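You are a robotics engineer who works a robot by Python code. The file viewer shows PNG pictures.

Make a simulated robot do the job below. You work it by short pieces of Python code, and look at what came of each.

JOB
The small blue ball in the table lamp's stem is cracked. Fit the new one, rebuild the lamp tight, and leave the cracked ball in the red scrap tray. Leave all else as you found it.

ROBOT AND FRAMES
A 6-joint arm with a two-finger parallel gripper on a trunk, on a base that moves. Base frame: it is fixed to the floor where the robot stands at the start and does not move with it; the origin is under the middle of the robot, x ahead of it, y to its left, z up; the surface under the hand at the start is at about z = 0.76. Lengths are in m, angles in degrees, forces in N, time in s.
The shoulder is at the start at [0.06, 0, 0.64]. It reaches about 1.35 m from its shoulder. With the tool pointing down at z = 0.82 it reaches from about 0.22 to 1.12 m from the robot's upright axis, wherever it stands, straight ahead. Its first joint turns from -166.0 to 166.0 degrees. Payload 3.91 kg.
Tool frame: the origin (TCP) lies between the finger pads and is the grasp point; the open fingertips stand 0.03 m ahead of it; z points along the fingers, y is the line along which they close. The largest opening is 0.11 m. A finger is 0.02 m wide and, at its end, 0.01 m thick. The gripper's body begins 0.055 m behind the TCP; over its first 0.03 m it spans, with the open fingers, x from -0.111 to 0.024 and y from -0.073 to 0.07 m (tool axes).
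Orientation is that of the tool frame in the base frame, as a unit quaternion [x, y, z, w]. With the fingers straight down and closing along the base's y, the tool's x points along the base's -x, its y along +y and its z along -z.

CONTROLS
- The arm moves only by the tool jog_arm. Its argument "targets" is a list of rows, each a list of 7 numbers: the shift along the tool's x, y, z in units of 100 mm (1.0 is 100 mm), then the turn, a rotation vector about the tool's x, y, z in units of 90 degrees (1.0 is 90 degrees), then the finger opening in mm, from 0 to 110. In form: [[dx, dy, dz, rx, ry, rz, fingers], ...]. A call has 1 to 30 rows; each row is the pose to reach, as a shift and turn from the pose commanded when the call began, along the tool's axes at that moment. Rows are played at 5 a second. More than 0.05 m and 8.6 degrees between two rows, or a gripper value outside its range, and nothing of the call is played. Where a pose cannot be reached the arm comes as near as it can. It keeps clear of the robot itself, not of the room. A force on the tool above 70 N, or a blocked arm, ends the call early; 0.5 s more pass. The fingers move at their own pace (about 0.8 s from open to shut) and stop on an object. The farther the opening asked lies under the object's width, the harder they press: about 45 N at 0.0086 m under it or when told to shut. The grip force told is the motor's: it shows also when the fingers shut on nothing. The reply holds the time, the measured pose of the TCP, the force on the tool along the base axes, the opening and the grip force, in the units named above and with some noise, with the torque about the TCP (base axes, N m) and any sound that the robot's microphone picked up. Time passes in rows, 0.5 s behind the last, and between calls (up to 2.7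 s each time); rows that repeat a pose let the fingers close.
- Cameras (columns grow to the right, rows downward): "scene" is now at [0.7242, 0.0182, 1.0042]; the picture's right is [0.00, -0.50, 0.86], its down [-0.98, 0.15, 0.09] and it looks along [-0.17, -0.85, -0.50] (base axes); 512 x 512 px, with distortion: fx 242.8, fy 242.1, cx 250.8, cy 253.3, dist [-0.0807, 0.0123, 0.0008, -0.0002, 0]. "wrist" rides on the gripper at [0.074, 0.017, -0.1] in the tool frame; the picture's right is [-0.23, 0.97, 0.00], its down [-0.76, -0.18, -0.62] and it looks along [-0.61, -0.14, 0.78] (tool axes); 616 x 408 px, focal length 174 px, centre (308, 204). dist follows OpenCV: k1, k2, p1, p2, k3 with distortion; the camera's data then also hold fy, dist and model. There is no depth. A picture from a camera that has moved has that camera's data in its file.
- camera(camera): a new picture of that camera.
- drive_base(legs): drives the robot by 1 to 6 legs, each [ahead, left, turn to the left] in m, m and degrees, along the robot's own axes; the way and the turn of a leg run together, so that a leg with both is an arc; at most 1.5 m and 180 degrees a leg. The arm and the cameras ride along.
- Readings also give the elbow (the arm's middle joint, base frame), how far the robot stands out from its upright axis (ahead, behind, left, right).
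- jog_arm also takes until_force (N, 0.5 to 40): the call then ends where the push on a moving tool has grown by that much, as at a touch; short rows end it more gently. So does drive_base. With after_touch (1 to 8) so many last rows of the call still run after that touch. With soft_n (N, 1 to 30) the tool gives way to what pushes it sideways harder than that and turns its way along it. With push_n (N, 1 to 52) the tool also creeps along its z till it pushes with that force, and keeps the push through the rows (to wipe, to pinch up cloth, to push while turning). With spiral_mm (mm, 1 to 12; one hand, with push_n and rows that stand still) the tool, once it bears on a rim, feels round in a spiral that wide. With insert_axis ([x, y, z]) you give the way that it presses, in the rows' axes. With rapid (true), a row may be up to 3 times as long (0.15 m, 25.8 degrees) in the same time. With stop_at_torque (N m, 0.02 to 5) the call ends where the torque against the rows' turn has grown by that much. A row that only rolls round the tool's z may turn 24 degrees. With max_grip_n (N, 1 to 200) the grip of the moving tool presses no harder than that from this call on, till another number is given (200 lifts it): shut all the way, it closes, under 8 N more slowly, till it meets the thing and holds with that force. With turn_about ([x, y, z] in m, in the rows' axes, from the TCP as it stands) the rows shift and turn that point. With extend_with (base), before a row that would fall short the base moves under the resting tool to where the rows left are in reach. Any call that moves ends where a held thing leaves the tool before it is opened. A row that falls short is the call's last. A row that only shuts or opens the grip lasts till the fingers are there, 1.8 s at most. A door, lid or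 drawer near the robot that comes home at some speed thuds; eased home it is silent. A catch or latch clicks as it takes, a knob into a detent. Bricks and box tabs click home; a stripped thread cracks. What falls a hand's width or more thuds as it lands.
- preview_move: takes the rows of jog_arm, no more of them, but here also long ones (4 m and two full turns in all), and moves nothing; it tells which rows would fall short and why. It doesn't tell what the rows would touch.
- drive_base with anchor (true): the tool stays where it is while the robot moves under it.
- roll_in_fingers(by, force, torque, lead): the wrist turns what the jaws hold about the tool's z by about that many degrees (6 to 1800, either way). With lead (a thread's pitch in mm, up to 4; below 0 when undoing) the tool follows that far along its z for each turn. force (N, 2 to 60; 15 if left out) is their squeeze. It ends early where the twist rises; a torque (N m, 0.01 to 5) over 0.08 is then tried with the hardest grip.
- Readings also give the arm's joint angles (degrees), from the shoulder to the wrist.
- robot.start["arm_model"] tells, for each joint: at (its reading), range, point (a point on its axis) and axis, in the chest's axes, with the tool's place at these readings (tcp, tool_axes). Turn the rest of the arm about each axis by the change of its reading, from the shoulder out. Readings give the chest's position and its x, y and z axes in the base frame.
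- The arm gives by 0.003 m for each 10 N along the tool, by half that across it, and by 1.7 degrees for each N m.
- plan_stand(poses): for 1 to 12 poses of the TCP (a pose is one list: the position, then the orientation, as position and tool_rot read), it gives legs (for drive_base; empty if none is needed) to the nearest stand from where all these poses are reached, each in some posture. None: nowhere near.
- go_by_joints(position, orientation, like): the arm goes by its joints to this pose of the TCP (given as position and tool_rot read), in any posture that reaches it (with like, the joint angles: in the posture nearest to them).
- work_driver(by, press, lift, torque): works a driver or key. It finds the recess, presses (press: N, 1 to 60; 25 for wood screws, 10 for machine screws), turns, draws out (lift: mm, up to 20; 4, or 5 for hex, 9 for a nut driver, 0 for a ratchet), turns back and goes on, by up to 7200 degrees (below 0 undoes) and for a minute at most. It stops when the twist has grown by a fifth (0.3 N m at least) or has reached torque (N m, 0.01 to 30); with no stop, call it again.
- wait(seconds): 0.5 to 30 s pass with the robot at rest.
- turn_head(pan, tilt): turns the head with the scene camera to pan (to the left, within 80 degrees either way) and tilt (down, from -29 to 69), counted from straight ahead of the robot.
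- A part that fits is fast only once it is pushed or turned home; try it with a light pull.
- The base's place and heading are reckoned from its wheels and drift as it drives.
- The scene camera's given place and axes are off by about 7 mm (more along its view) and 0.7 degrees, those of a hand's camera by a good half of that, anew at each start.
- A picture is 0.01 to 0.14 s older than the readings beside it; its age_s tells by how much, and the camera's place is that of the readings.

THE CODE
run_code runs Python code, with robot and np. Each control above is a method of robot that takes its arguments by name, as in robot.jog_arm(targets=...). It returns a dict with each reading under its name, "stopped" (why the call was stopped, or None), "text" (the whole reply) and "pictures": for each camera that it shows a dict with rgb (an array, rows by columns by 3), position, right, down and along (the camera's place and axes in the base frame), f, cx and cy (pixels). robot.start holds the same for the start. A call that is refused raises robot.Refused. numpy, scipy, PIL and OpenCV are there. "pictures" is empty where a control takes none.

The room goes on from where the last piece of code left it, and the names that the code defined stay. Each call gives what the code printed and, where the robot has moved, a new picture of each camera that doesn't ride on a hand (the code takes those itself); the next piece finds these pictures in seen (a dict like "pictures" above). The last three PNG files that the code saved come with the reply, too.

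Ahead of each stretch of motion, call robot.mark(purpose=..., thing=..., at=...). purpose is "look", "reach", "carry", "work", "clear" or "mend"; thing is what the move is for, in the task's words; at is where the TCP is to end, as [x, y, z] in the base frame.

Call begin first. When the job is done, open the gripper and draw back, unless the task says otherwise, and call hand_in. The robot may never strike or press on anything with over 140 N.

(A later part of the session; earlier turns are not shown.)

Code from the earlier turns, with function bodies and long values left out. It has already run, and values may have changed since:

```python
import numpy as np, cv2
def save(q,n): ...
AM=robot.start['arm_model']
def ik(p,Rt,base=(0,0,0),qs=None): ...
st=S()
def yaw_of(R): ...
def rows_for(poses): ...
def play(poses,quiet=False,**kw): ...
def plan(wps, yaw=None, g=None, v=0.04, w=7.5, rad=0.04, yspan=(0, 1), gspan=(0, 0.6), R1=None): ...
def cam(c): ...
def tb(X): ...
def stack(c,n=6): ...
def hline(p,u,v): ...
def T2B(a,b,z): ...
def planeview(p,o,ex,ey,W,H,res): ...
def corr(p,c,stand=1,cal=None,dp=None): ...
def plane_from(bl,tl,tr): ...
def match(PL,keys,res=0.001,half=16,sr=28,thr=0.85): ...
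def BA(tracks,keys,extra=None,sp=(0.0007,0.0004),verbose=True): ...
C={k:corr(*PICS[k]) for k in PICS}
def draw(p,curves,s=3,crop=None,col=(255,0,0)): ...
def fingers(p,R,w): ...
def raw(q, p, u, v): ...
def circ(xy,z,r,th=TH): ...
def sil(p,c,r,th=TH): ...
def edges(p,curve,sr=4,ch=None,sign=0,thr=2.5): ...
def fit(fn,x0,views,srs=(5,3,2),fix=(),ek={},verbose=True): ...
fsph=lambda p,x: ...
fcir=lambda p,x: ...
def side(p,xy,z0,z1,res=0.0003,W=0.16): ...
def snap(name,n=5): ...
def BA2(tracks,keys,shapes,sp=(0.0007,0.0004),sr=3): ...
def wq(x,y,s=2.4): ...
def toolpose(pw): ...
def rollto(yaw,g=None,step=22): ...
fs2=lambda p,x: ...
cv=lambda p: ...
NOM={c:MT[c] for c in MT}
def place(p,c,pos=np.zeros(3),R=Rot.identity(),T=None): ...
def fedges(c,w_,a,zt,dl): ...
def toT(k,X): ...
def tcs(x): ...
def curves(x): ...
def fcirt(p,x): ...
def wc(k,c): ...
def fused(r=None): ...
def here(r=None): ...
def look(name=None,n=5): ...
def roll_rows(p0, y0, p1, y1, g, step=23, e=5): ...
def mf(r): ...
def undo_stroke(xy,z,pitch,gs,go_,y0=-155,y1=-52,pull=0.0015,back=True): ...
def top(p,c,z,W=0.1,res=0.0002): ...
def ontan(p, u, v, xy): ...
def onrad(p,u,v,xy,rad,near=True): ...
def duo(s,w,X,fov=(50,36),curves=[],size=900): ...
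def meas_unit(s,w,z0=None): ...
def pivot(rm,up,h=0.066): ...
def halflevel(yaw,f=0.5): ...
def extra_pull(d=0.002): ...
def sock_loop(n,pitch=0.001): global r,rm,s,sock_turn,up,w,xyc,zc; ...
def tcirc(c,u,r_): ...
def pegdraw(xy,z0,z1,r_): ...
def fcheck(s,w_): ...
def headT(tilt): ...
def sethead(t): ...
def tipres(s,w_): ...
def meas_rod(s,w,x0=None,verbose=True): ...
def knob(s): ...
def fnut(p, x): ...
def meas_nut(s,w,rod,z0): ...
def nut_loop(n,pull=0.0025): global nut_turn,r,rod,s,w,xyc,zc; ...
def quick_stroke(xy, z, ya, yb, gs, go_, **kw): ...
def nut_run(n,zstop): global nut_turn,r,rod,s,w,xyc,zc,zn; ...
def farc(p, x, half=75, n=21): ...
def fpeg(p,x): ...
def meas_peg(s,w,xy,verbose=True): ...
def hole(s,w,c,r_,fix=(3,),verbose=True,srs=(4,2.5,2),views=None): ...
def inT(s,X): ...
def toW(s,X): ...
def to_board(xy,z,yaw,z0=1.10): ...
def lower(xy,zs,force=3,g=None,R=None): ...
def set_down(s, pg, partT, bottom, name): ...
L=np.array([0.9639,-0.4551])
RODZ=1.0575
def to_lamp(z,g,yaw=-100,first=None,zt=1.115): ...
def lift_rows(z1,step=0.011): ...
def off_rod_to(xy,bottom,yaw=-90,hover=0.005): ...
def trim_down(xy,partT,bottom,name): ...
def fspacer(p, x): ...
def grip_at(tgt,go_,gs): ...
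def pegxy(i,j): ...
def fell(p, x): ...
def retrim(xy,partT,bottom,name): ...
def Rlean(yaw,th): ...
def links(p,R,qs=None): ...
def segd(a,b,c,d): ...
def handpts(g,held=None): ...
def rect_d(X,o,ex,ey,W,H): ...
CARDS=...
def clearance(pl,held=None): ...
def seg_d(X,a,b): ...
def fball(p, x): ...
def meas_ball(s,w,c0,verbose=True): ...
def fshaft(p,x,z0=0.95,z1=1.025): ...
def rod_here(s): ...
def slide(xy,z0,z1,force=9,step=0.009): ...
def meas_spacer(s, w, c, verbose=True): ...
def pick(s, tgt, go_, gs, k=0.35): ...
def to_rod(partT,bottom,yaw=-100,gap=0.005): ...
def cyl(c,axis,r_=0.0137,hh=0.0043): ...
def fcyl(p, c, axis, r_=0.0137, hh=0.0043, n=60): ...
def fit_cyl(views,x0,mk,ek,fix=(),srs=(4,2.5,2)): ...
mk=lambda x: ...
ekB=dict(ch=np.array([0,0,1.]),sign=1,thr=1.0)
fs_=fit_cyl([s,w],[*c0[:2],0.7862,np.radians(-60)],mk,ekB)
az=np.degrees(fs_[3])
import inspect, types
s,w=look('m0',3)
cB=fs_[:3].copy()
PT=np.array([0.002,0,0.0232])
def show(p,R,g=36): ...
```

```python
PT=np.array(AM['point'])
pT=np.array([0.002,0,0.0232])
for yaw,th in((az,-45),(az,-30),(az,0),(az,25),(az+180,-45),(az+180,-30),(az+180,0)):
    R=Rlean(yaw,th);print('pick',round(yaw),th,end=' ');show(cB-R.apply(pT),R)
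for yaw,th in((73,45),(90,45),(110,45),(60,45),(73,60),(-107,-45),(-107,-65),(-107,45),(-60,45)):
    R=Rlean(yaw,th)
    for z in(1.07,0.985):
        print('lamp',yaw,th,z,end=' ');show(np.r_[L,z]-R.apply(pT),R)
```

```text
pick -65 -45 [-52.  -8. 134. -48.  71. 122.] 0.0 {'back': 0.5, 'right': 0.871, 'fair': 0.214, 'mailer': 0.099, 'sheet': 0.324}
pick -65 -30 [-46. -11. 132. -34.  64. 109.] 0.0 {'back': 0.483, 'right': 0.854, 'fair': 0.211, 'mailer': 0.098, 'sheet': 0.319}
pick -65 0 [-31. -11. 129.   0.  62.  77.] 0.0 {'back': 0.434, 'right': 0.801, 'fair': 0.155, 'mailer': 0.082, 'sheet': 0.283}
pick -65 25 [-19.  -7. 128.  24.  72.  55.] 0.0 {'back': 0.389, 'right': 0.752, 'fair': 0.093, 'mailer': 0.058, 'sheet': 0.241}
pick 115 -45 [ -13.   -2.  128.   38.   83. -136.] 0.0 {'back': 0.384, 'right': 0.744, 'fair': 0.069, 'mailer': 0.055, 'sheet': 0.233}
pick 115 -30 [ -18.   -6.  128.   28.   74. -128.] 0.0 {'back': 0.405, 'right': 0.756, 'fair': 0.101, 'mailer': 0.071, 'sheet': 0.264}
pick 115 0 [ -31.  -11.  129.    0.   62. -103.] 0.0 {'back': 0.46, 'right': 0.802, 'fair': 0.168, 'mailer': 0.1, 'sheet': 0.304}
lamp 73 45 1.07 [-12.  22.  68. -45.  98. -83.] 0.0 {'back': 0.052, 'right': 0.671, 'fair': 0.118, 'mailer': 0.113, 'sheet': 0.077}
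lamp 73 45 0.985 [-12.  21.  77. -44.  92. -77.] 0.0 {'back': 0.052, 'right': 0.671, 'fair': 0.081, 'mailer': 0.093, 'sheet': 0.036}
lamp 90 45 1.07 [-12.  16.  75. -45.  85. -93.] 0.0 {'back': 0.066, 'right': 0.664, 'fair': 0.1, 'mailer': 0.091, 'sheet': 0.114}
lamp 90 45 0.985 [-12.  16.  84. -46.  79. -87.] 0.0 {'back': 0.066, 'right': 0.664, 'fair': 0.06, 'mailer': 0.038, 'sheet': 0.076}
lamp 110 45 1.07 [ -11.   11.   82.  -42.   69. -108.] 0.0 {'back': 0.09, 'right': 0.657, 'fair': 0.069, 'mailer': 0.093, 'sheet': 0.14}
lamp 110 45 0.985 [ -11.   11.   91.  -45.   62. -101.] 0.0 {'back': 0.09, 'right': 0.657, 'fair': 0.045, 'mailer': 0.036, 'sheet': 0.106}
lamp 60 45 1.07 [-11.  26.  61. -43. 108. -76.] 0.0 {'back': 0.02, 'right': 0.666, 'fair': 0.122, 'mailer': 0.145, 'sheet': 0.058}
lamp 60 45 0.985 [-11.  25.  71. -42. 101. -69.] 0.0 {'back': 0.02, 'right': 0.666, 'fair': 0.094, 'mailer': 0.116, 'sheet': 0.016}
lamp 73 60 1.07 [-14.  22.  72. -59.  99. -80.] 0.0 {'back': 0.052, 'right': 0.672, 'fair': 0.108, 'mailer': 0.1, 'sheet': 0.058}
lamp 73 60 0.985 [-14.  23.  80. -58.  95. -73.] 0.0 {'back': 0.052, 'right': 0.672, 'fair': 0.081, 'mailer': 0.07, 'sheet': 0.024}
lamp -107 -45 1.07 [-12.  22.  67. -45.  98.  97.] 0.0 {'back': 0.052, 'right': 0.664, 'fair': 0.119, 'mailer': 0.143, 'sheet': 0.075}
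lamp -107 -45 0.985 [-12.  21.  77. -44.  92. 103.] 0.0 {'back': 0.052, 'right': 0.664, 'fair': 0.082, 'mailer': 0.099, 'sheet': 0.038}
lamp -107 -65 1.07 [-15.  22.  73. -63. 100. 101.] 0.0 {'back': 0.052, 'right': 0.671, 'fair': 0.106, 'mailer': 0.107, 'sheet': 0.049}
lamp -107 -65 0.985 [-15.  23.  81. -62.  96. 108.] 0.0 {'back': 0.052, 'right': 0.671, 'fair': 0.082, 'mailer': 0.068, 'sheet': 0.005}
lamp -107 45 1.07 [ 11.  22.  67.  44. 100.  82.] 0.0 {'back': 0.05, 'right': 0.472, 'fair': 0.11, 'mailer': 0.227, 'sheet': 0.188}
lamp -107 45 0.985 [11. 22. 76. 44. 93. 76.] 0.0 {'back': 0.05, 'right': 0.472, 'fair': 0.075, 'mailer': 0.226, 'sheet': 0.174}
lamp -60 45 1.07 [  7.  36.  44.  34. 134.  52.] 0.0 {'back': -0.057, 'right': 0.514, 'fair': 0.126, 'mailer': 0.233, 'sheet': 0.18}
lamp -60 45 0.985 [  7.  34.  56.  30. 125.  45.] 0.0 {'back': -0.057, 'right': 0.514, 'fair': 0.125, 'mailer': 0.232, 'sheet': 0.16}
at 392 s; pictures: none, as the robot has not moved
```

```python
def pv(poses):
    return robot.preview_move(targets=rows_for(poses))['text']
Ra=Rlean(az,-45);pa=cB-Ra.apply(pT)
print(pv([(pa+[0,0,0.05],Ra,36),(pa,Ra,36)]))
Rb_=Rlean(-107,45)
print(pv([(pa+[0,0,0.05],Ra,36),(pa,Ra,36),(np.r_[0.72,-0.2,1.1],Rlean(-90,0),20),(np.r_[L,1.07]-Rb_.apply(pT),Rb_,20),(np.r_[L,0.985]-Rb_.apply(pT),Rb_,20)]))
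print([k for k in C.keys()])
```

```text
every row is in reach
every row is in reach
['0s', '1s', '2s', '3s', '4s', '0w', '2w', '3w', '5s', '5w', '6s', '6w', '7s', '7w', '8s', '8w', '9s', '9w', '10s', '10w', '11s', '11w', '12s', '12w', '13s', '13w', '14s', '14w', '15s', '15w', '16s', '16w', '17s', '17w', '18s', '19s', '19w', '20s', '20w', '21s', '21w', '22s', '22w', '23s', '23w', '24s', '24w', '25s', '25w', '26s', '26w', '27s', '27w', '28s', '28w', '29s', '29w', '30s', '30w', '31s', '31w', '32s', '32w', '33s', '33w', '34s', '34w', '35s', '35w', '36s', '36w', '37s', '37w', '38s', '38w', '39s', '39w', '40s', '40w', '41s', '41w', '42s', '42w', '43s', '43w', '44s', '44w', '45s', '45w', '46s', '46w', '47s', '47w', '48s', '48w', '49s', '49w', '50s', '50w', '51s', '51w', '52s', '52w', 'm0s', 'm0w']
at 392 s; pictures: scene
```

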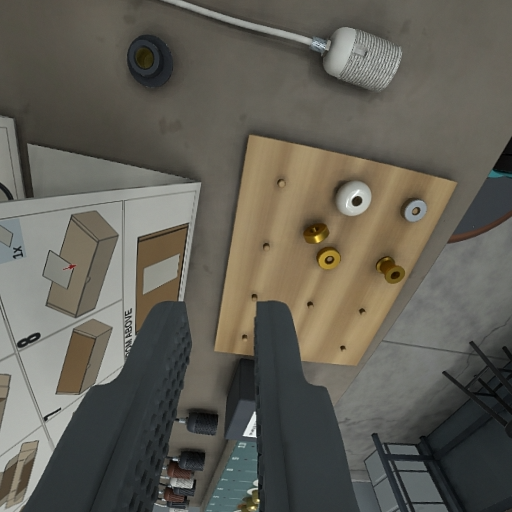

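```python
for k in C:
    if k.endswith('s'):
        p=C[k];print(k,np.round(p['position'],2),np.round(p['along'],2),end=' | ')
save(np.vstack([np.hstack([C[k]['rgb'] for k in('0s','1s','2s')]),np.hstack([C[k]['rgb'] for k in('3s','4s','5s')])]),'a.png')
save(np.vstack([np.hstack([C[k]['rgb'] for k in('0w','2w')]),np.hstack([C[k]['rgb'] for k in('3w','5w')]),np.hstack([C[k]['rgb'] for k in('49w','50w')])]),'b.png')
```

```text
0s [0.72 0.01 1.01] [-0.17 -0.86 -0.49] | 1s [0.75 0.04 0.99] [ 0.14 -0.65 -0.75] | 2s [0.72 0.01 1.26] [ 0.14 -0.65 -0.75] | 3s [ 0.84 -0.41  1.26] [-0.07 -0.66 -0.75] | 4s [ 0.8  -0.33  1.23] [-0.45  0.13 -0.88] | 5s [ 0.91 -0.48  1.21] [ 0.4   0.24 -0.89] | 6s [ 0.98 -0.51  1.18] [-0.24  0.39 -0.89] | 7s [ 1.   -0.5   1.18] [-0.34  0.32 -0.88] | 8s [ 0.99 -0.51  1.18] [-0.3   0.36 -0.88] | 9s [ 0.99 -0.51  1.23] [-0.3   0.36 -0.89] | 10s [ 0.48 -0.84  0.9 ] [-0.24  0.4  -0.89] | 11s [ 0.47 -0.84  0.86] [-0.24  0.4  -0.89] | 12s [ 0.47 -0.84  0.86] [-0.24  0.4  -0.88] | 13s [ 0.91 -0.46  1.18] [ 0.44  0.14 -0.89] | 14s [ 0.91 -0.46  1.17] [ 0.44  0.14 -0.89] | 15s [ 0.91 -0.46  1.17] [ 0.45  0.13 -0.89] | 16s [ 0.99 -0.51  1.17] [-0.29  0.36 -0.88] | 17s [ 0.42 -0.57  0.91] [-0.24  0.4  -0.88] | 18s [ 0.45 -0.62  0.92] [ 0.05 -0.1  -0.99] | 19s [ 0.42 -0.57  0.89] [-0.24  0.4  -0.89] | 20s [ 0.91 -0.46  1.13] [ 0.45  0.11 -0.89] | 21s [ 0.91 -0.46  1.1 ] [ 0.45  0.1  -0.89] | 22s [ 0.99 -0.51  1.13] [-0.29  0.35 -0.89] | 23s [ 0.51 -0.19  0.87] [-0.01  0.46 -0.89] | 24s [ 0.51 -0.19  0.84] [-0.01  0.46 -0.89] | 25s [ 0.94 -0.51  1.08] [ 0.07  0.46 -0.89] | 26s [ 0.95 -0.51  1.07] [ 0.07  0.46 -0.89] | 27s [ 0.53 -0.12  0.85] [-0.01  0.46 -0.89] | 28s [ 0.95 -0.51  1.07] [ 0.07  0.46 -0.89] | 29s [ 0.61 -0.13  0.85] [-0.01  0.46 -0.89] | 30s [ 0.61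 -0.14  0.84] [-0.01  0.46 -0.89] | 31s [ 0.94 -0.51  1.05] [ 0.07  0.46 -0.88] | 32s [ 0.95 -0.51  1.05] [ 0.07  0.46 -0.88] | 33s [ 0.59 -0.21  0.85] [-0.01  0.46 -0.89] | 34s [ 0.95 -0.51  1.04] [ 0.06  0.46 -0.89] | 35s [ 0.95 -0.51  1.04] [ 0.07  0.46 -0.89] | 36s [ 0.68 -0.15  0.85] [-0.01  0.46 -0.89] | 37s [ 0.93 -0.53  0.98] [ 0.23  0.79 -0.57] | 38s [ 0.93 -0.52  0.97] [ 0.23  0.79 -0.57] | 39s [ 0.93 -0.53  1.1 ] [ 0.23  0.79 -0.56] | 40s [ 0.66 -0.97  0.86] [-0.31  0.35 -0.89] | 41s [ 0.66 -0.97  0.84] [-0.31  0.35 -0.89] | 42s [ 0.64 -0.24  0.83] [ 0.23  0.79 -0.57] | 43s [ 0.64 -0.24  0.81] [ 0.23  0.79 -0.57] | 44s [ 0.64 -0.24  0.81] [ 0.23  0.79 -0.57] | 45s [ 0.93 -0.52  1.11] [ 0.23  0.79 -0.57] | 46s [ 0.93 -0.53  1.1 ] [ 0.23  0.79 -0.57] | 47s [ 0.93 -0.52  1.1 ] [ 0.23  0.79 -0.57] | 48s [ 0.93 -0.53  0.97] [ 0.23  0.79 -0.56] | 49s [ 0.68 -0.15  0.84] [-0.01  0.46 -0.89] | 50s [ 0.68 -0.16  0.84] [-0.01  0.46 -0.89] | 51s [ 0.7  -0.22  1.04] [ 0.02  0.46 -0.89] | 52s [ 0.7  -0.22  1.03] [ 0.02  0.46 -0.89] | m0s [ 0.7  -0.22  1.03] [ 0.02  0.46 -0.89] |
at 392 s; pictures: a.png, b.png
```

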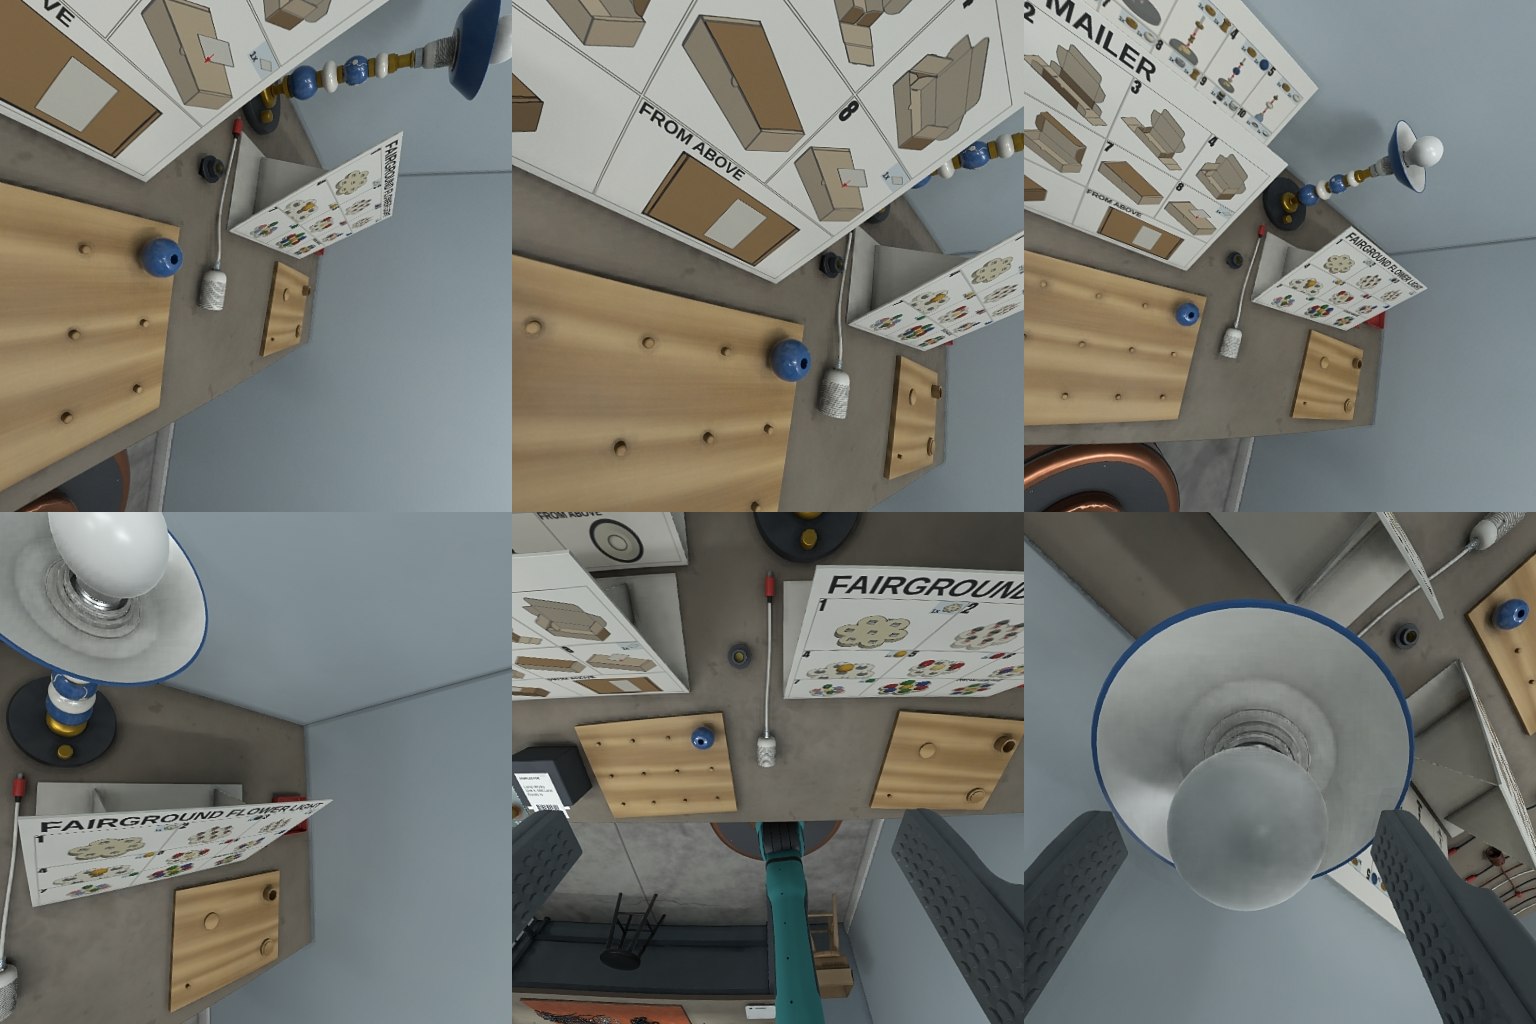

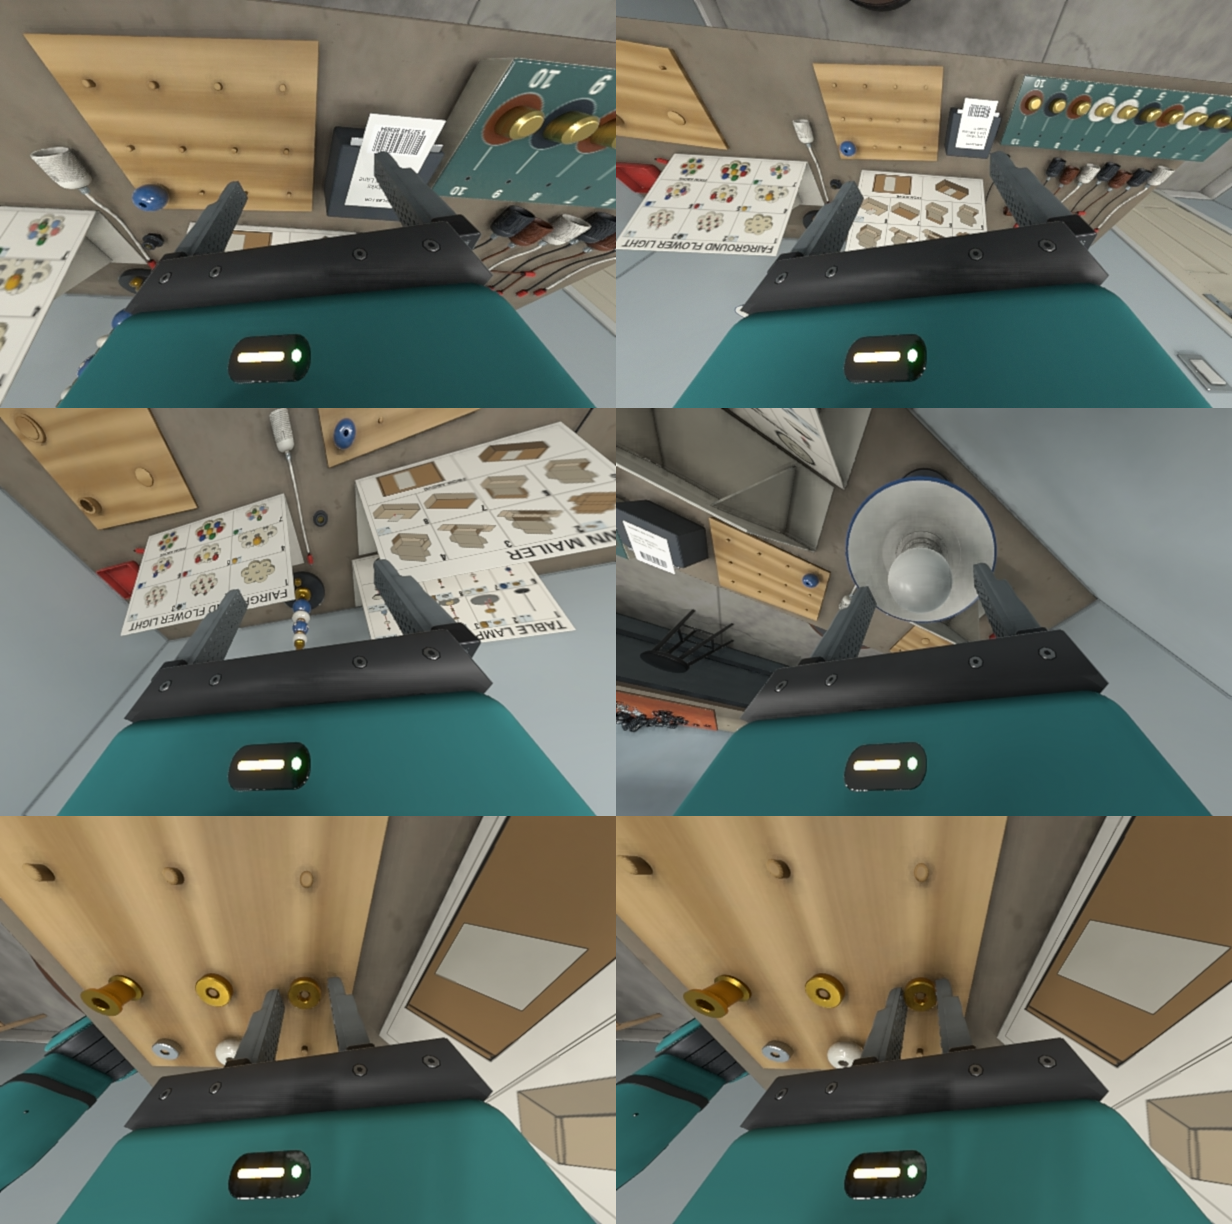

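```python
pT=np.array([0.0,0,0.023]);cB=np.r_[fs_[:2],0.7725+0.0137]
Ra=Rlean(az,-40);pa=cB-Ra.apply(pT)
axT=Ra.inv().apply([np.cos(np.radians(az)),np.sin(np.radians(az)),0]);Rb_=Rlean(-107,50)
print(axT,Rb_.apply(axT))
for z in(1.075,0.984):
    q,e,pts=links(np.r_[L,z]-Rb_.apply(pT),Rb_);print(np.round(q),np.round(pts,3)[2:],clearance([(np.r_[L,z]-Rb_.apply(pT),Rb_,20)]))
    F=np.linspace(pts[3],pts[4],30);print({k:round(float(rect_d(F,*v).min()),3) for k,v in CARDS.items()})
here()
pl=plan([pa+[0,0,0.07],pa+[0,0,0.018]],R1=Ra,g=36,v=0.035,rad=0.04,yspan=(0,0.8))
print(len(pl),pv(pl),clearance(pl),[round(float((p+R.apply(handpts(g)))[:,2].min()),3) for p,R,g in pl])
```

```text
[-0.766  -0.      0.6428] [-0. -0. -1.]
[ 12.  22.  67.  49. 100.  82.] [[ 0.441 -0.346  1.171]
 [ 0.591 -0.435  1.218]
 [ 0.913 -0.622  1.221]
 [ 0.929 -0.571  1.177]] {'back': 0.05, 'right': 0.47, 'fair': 0.11, 'mailer': 0.231, 'sheet': 0.191}
{'fair': 0.194, 'mailer': 0.395, 'sheet': 0.415}
[12. 22. 77. 48. 94. 74.] [[ 0.44  -0.346  1.171]
 [ 0.595 -0.437  1.189]
 [ 0.913 -0.622  1.13 ]
 [ 0.929 -0.571  1.086]] {'back': 0.05, 'right': 0.47, 'fair': 0.075, 'mailer': 0.228, 'sheet': 0.175}
{'fair': 0.126, 'mailer': 0.37, 'sheet': 0.382}
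11 every row is in reach {'back': 0.373, 'right': 0.771, 'fair': 0.157, 'mailer': 0.106, 'sheet': 0.313} [0.967, 0.954, 0.934, 0.915, 0.897, 0.879, 0.86, 0.84, 0.817, 0.801, 0.792]
at 392 s; pictures: scene
```

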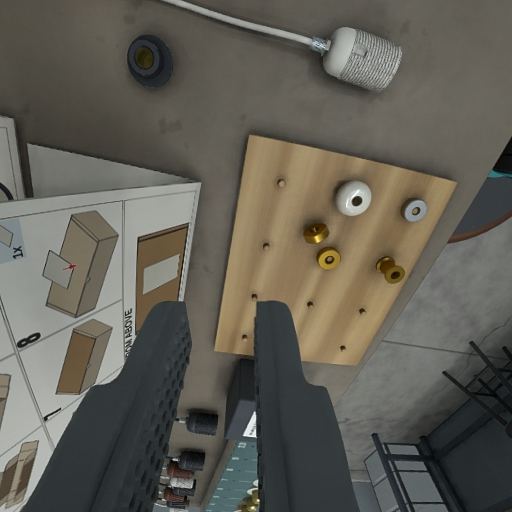

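```python
robot.mark(purpose='mend',thing='lower brass spacer that fell on the board',at=[float(x) for x in pa])
pl=plan([pa+[0,0,0.07],pa+[0,0,0.026]],R1=Ra,g=36,v=0.033,rad=0.04,yspan=(0,0.85))+[(pa+[0,0,dz],Ra,36) for dz in(0.022,0.020)]
r=play(pl)
s,w=look('m1');print(s['tool'][0]-st.p,np.degrees((s['tool'][1]*Ra.inv()).as_rotvec()))
cv_=cyl(*mk(np.r_[cB,fs_[3]]))
save(duo(s,w,cB,(50,36),cv_),'a.png');save(duo(s,w,cB,(50,36)),'b.png')
```

```text
t 395.1 p [0.6282, -0.102, 0.8224] yaw -64.0 z [ 0.283 -0.578 -0.765] F [0.6, 0.0, -0.2] T [-0.01, 0.02, -0.05] w 0.0359 0.1 q [-50.4, -10.8, 0.0, 132.7, -43.1, 69.7, 116.2] stop None ["joints allow a turn about the tool's z of: [50.0, -280.0]"]
[-0.0002 -0.     -0.0014] [-0.0576 -0.1251  0.5091]
at 395 s; pictures: scene, a.png, b.png
```

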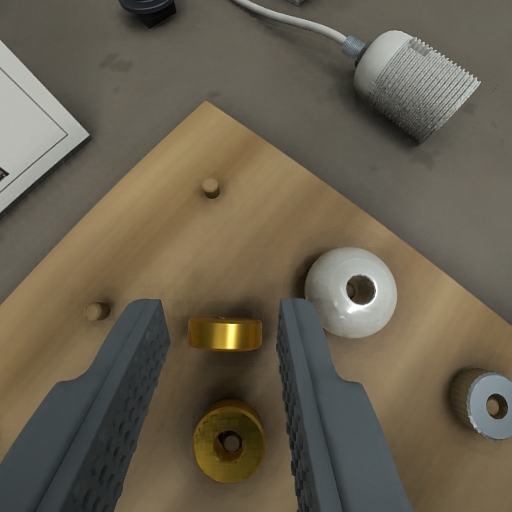

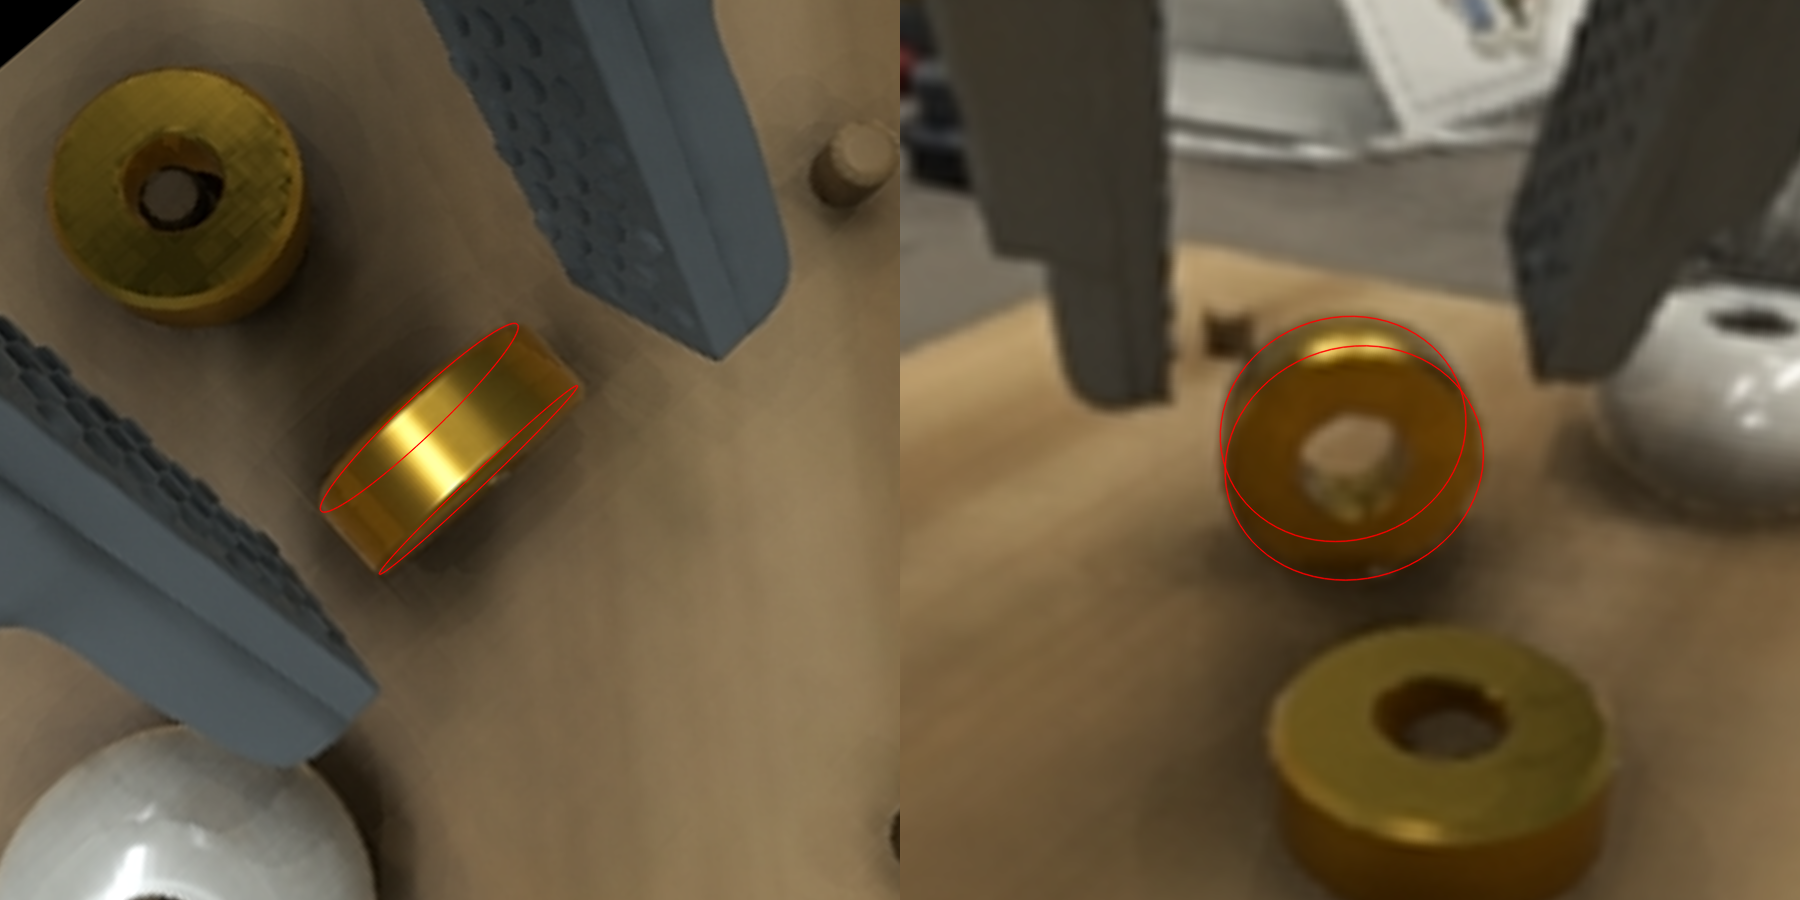

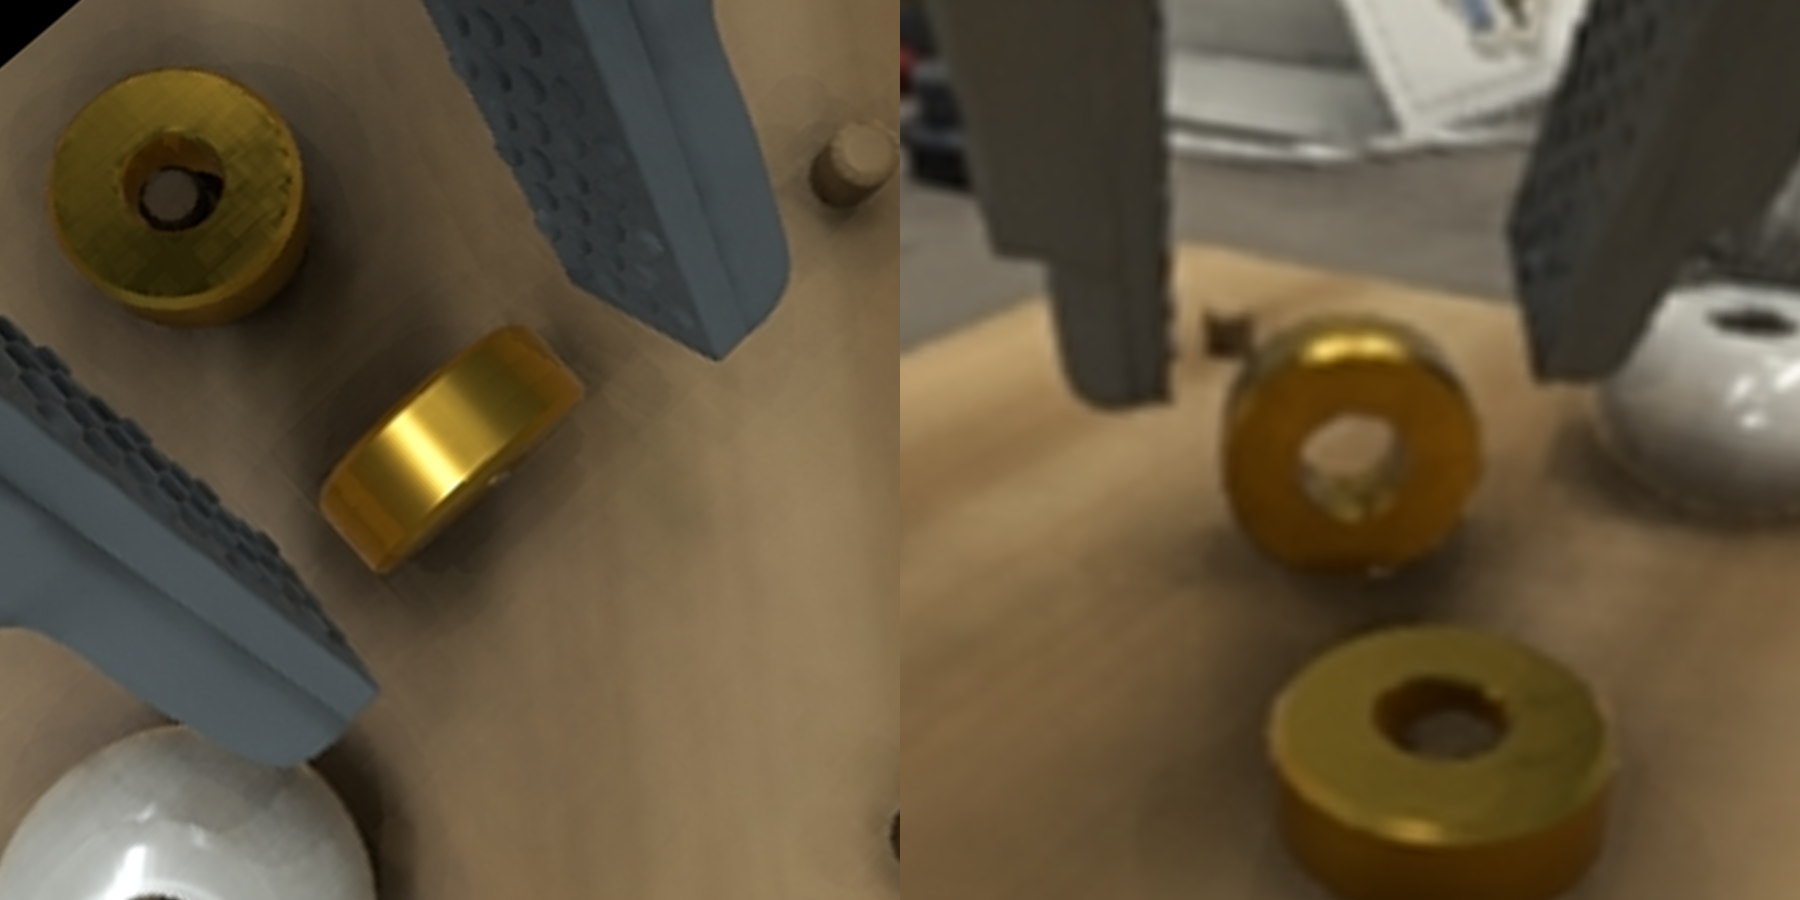

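```python
x=fit_cyl([s,w],np.r_[cB,fs_[3]],mk,ekB,srs=(3,2));print(np.degrees(x[3]),inT(s,x[:3]))
D=np.array([0.5962,-0.1513,0.7828])
u=np.array([np.cos(x[3]),np.sin(x[3]),0]);v=np.array([-u[1],u[0],0])
hd=hole(s,w,[*D[:2],0.7931],0.0059,views=[s],fix=(2,3));print((hd[:3]-x[:3])@u,(hd[:3]-x[:3])@v)
# nearest distance of the finger's outer face to the disc at the grip pose
tg=x[:3]-Ra.apply(pT)
F=np.array([[a,-(0.018+0.0105),c] for a in np.linspace(-.01,.01,11) for c in np.linspace(0,0.03,16)]);W=tg+Ra.apply(F)
print(np.hypot(*(W[:,:2]-hd[:2]).T).min()-0.0189)
```

```text
[ 0.6346 -0.1148  0.7864 -1.1498] n [69, 73] med px 0.38
-65.87717009276268 [0.0119 0.0001 0.037 ]
[ 0.5953 -0.1514  0.7931  0.0059] n [73] med px 0.42
0.01737672233540529 -0.050863501217245456
0.004212255509677139
at 395 s; pictures: none, as the robot has not moved
```

```python
tg=np.r_[x[:2],0.7864]-Ra.apply(pT)
R1=Rlean(-65.5,-40);p0=st.p.copy()
cmd=tg+[0,0,0.0008]
r=play([(p0+(cmd-p0)*u_,R1,35) for u_ in(0.3,0.65,0.9,1)]+[(cmd,R1,35),(cmd,R1,18.5),(cmd,R1,18.5),(cmd,R1,18.5)]);print(mf(r))
s,w=look('m2');print(s['tool'][0]-tg)
x2=fit_cyl([s,w],x,mk,ekB,srs=(3,2));print(np.degrees(x2[3]),inT(s,x2[:3]))
save(duo(s,w,cB,(50,36),cyl(*mk(x2))),'a.png')
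```

```text
t 397.2 p [0.6289, -0.1007, 0.8038] yaw -65.0 z [ 0.269 -0.584 -0.766] F [0.0, -0.2, -0.1] T [0.0, 0.03, -0.02] w 0.0265 44.0 q [-50.5, -9.4, 0.0, 133.8, -43.3, 68.8, 118.5] stop None ['mean force: [0.25, 0.15, 0.18]', "joints allow a turn about the tool's z of: [50.0, -290.0]"]
[0.25 0.15 0.18]
[ 0.0001  0.001  -0.0002]
[ 0.6344 -0.115   0.7869 -1.1911] n [73, 74] med px 0.71
-68.24593910251498 [-0.0012 -0.0006  0.0231]
at 397 s; pictures: scene, a.png
```

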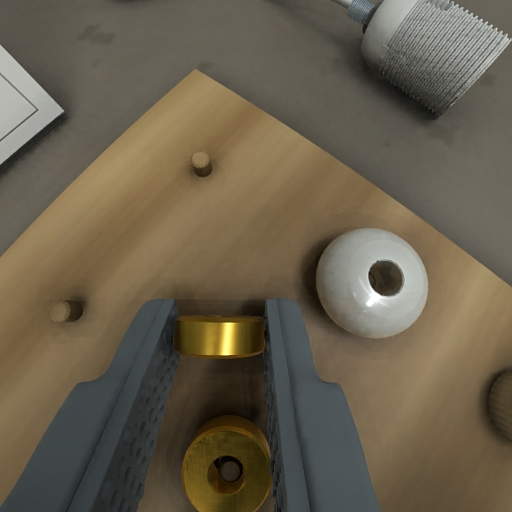

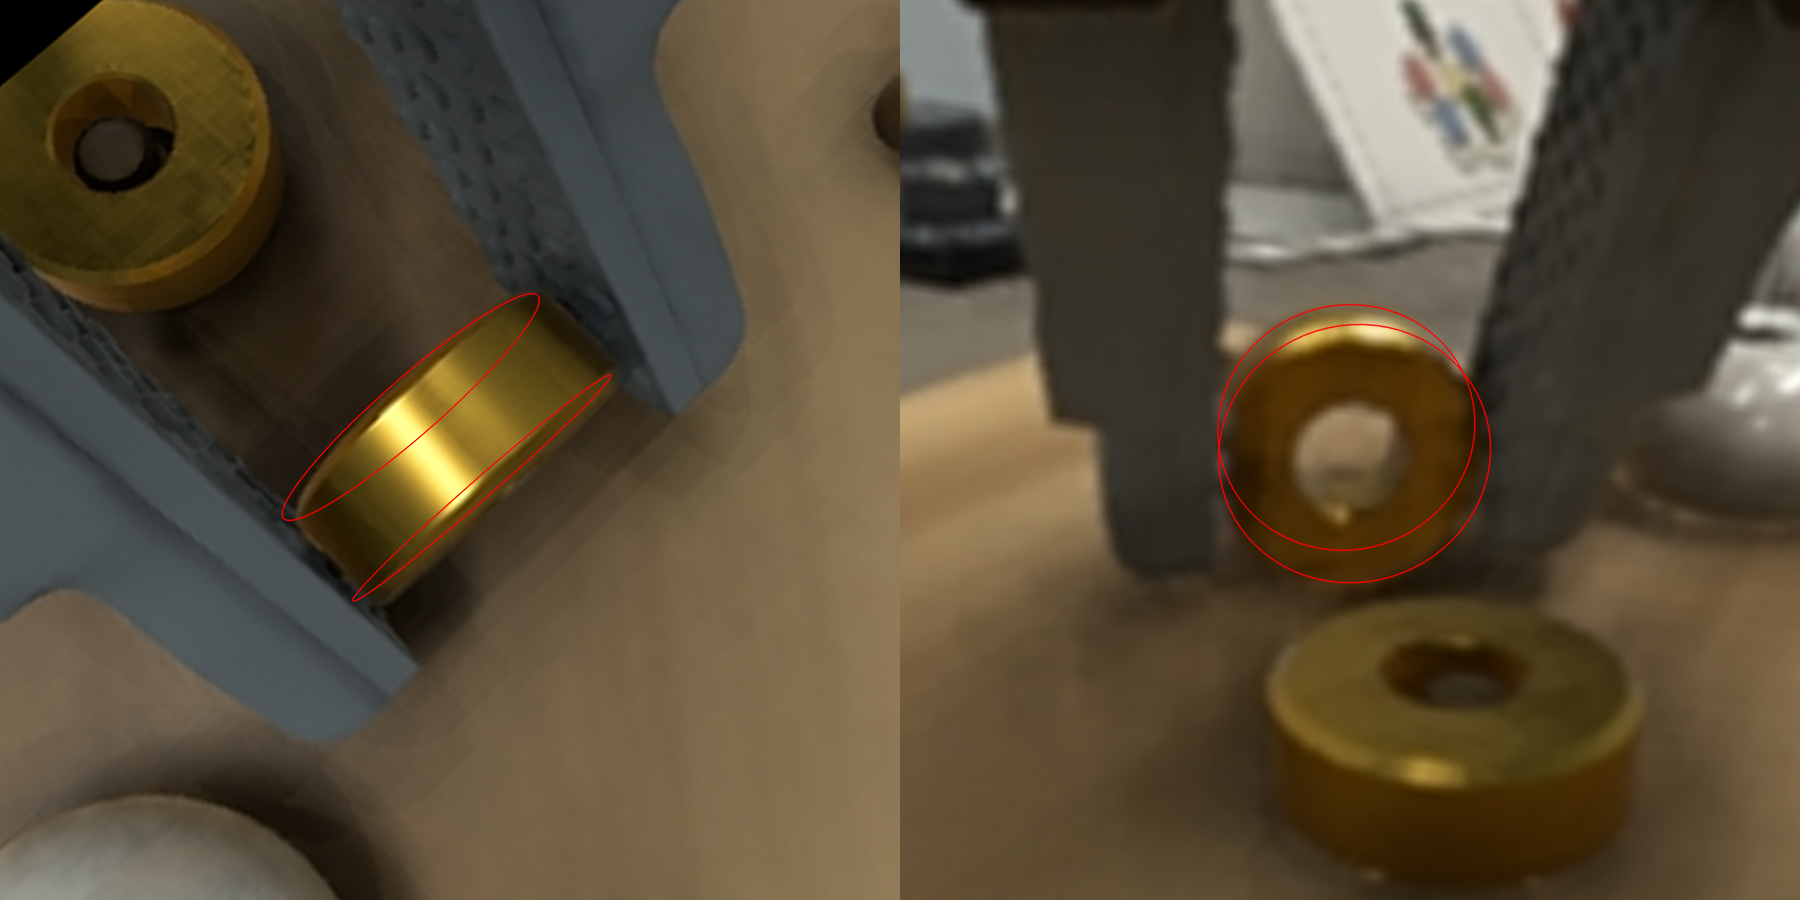

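```python
pT=np.array([-0.0006,0,0.0234])
Rb_=Rlean(-107,50);tH=np.r_[L,RODZ+0.005+0.006]-Rb_.apply(pT)
held=[list(pT+[a,b,c]) for a in(-.014,.014) for b in(-.014,.014) for c in(-.014,.014)]
pre=[(st.p+[0,0,dz],st.R,st.g) for dz in(0.003,0.012)];keep=st.p.copy();st.p=pre[-1][0].copy()
pl=pre+plan([np.r_[st.p[:2],0.96],T2B(0.37,-0.06,1.13),tH+[0,0,0.045],tH+[0,0,0.006]],R1=Rb_,v=0.036,rad=[0.07,0.1,0.03],yspan=(0.04,0.85));st.p=keep
pl+=[(tH+[0,0,dz],Rb_,st.g) for dz in(0.0025,0.0008,0)]
print(len(pl),pv(pl),clearance(pl,held))
qs=None
for p,R,g in pl:
    q,e,pts=links(p,R,qs);qs=q;F=np.linspace(pts[3],pts[4],20);G=np.linspace(pts[4],p,12)[:7]
    print(np.round(p,3),np.round(q),clearance([(p,R,g)],held)['fair'],[round(float(rect_d(X,*v).min()),3) for X in(F,G) for v in CARDS.values()])
```

```text
27 every row is in reach {'back': 0.05, 'right': 0.47, 'fair': 0.068, 'mailer': 0.104, 'sheet': 0.185}
[ 0.628 -0.101  0.808] [-50.  -9. 133. -43.  69. 118.] 0.209 [0.421, 0.298, 0.494, 0.325, 0.211, 0.419]
[ 0.628 -0.101  0.817] [-50. -10. 133. -43.  70. 118.] 0.21 [0.424, 0.302, 0.498, 0.328, 0.216, 0.422]
[ 0.628 -0.101  0.829] [-50. -10. 132. -42.  71. 116.] 0.213 [0.428, 0.308, 0.503, 0.332, 0.222, 0.426]
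[ 0.628 -0.101  0.852] [-50. -12. 130. -41.  73. 114.] 0.219 [0.434, 0.32, 0.514, 0.338, 0.234, 0.434]
[ 0.628 -0.101  0.888] [-48. -14. 126. -35.  74. 111.] 0.232 [0.437, 0.337, 0.53, 0.346, 0.252, 0.447]
[ 0.63  -0.104  0.923] [-45. -15. 123. -29.  75. 107.] 0.242 [0.436, 0.35, 0.543, 0.35, 0.267, 0.461]
[ 0.637 -0.115  0.956] [-41. -16. 119. -24.  76. 103.] 0.243 [0.426, 0.356, 0.548, 0.345, 0.274, 0.468]
[ 0.649 -0.133  0.984] [-36. -16. 116. -18.  76.  98.] 0.227 [0.406, 0.352, 0.544, 0.33, 0.273, 0.466]
[ 0.663 -0.156  1.007] [-30. -16. 113. -12.  76.  93.] 0.203 [0.378, 0.341, 0.533, 0.308, 0.264, 0.457]
[ 0.679 -0.18   1.027] [-24. -15. 109.  -5.  77.  88.] 0.179 [0.353, 0.331, 0.519, 0.284, 0.256, 0.446]
[ 0.695 -0.204  1.048] [-19. -13. 106.   1.  79.  84.] 0.157 [0.332, 0.328, 0.506, 0.261, 0.249, 0.436]
[ 0.71  -0.228  1.069] [-13. -12. 102.   7.  82.  81.] 0.137 [0.318, 0.332, 0.495, 0.241, 0.247, 0.427]
[ 0.727 -0.253  1.088] [-9. -9. 99. 13. 85. 79.] 0.121 [0.308, 0.341, 0.486, 0.224, 0.249, 0.419]
[ 0.746 -0.278  1.104] [-4. -7. 95. 18. 88. 77.] 0.11 [0.3, 0.351, 0.477, 0.21, 0.253, 0.408]
[ 0.768 -0.303  1.117] [-1. -3. 91. 24. 91. 76.] 0.101 [0.294, 0.362, 0.468, 0.199, 0.26, 0.395]
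[ 0.792 -0.328  1.125] [ 3. -0. 88. 29. 93. 77.] 0.087 [0.285, 0.373, 0.458, 0.19, 0.268, 0.381]
[ 0.818 -0.352  1.129] [ 5.  3. 84. 34. 95. 78.] 0.075 [0.274, 0.385, 0.449, 0.182, 0.276, 0.366]
[ 0.845 -0.375  1.13 ] [ 8.  7. 81. 39. 97. 79.] 0.068 [0.261, 0.394, 0.44, 0.175, 0.287, 0.351]
[ 0.872 -0.398  1.129] [ 9. 11. 78. 44. 99. 81.] 0.071 [0.248, 0.401, 0.434, 0.174, 0.3, 0.34]
[ 0.899 -0.421  1.129] [ 11.  14.  75.  49. 100.  83.] 0.074 [0.233, 0.406, 0.432, 0.178, 0.317, 0.333]
[ 0.926 -0.444  1.129] [ 12.  18.  69.  50. 101.  84.] 0.095 [0.229, 0.407, 0.431, 0.194, 0.336, 0.328]
[ 0.952 -0.466  1.123] [ 12.  22.  65.  50. 102.  84.] 0.117 [0.219, 0.405, 0.43, 0.208, 0.354, 0.324]
[ 0.959 -0.472  1.102] [ 12.  23.  66.  49. 101.  83.] 0.116 [0.203, 0.398, 0.421, 0.198, 0.351, 0.315]
[ 0.959 -0.472  1.09 ] [ 12.  22.  67.  49. 100.  82.] 0.11 [0.194, 0.395, 0.415, 0.19, 0.347, 0.31]
[ 0.959 -0.472  1.087] [ 12.  22.  68.  49. 100.  81.] 0.108 [0.192, 0.394, 0.413, 0.188, 0.346, 0.309]
[ 0.959 -0.472  1.085] [ 12.  22.  68.  49. 100.  81.] 0.106 [0.191, 0.393, 0.413, 0.187, 0.345, 0.308]
[ 0.959 -0.472  1.084] [ 12.  22.  68.  49. 100.  81.] 0.106 [0.19, 0.393, 0.412, 0.187, 0.345, 0.308]
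at 397 s; pictures: scene
```

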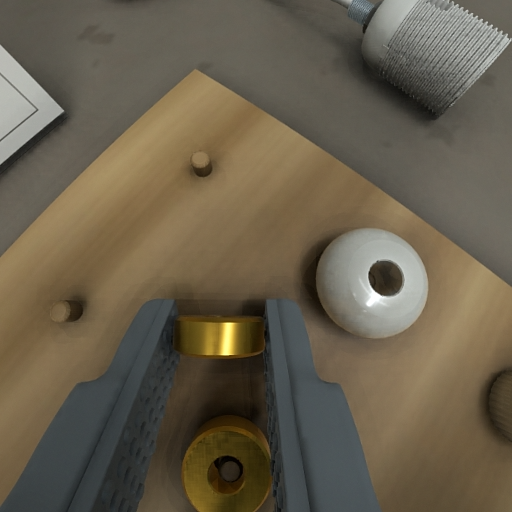

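```python
robot.mark(purpose='carry',thing='lower brass spacer back onto the lamp rod',at=[float(v) for v in np.r_[L,0.985]-Rb_.apply(pT)])
r=play(pl)
s,w=look('m3');print(s['tool'][0]-st.p,np.degrees((s['tool'][1]*Rb_.inv()).as_rotvec()))
c=toW(s,pT);cv_=cyl(c,s['tool'][1].apply(axT))+[circ(L,RODZ,0.0049),circ(L,RODZ-0.02,0.0049)]
save(duo(s,w,c-[0,0,0.005],(50,26),cv_),'a.png');save(duo(s,w,c-[0,0,0.005],(50,26)),'b.png')
```

```text
t 403.7 p [0.959, -0.4693, 1.0839] yaw -106.7 z [ 0.225  0.734 -0.641] F [0.1, -0.1, 0.1] T [-0.02, 0.01, 0.01] w 0.0265 44.2 q [12.2, 21.6, 0.0, 68.4, 49.3, 100.1, 80.8] stop None ["joints allow a turn about the tool's z of: [90.0, -250.0]"]
[0.0005 0.0021 0.0002] [ 0.0552 -0.2387  0.1405]
at 404 s; pictures: scene, a.png, b.png
```

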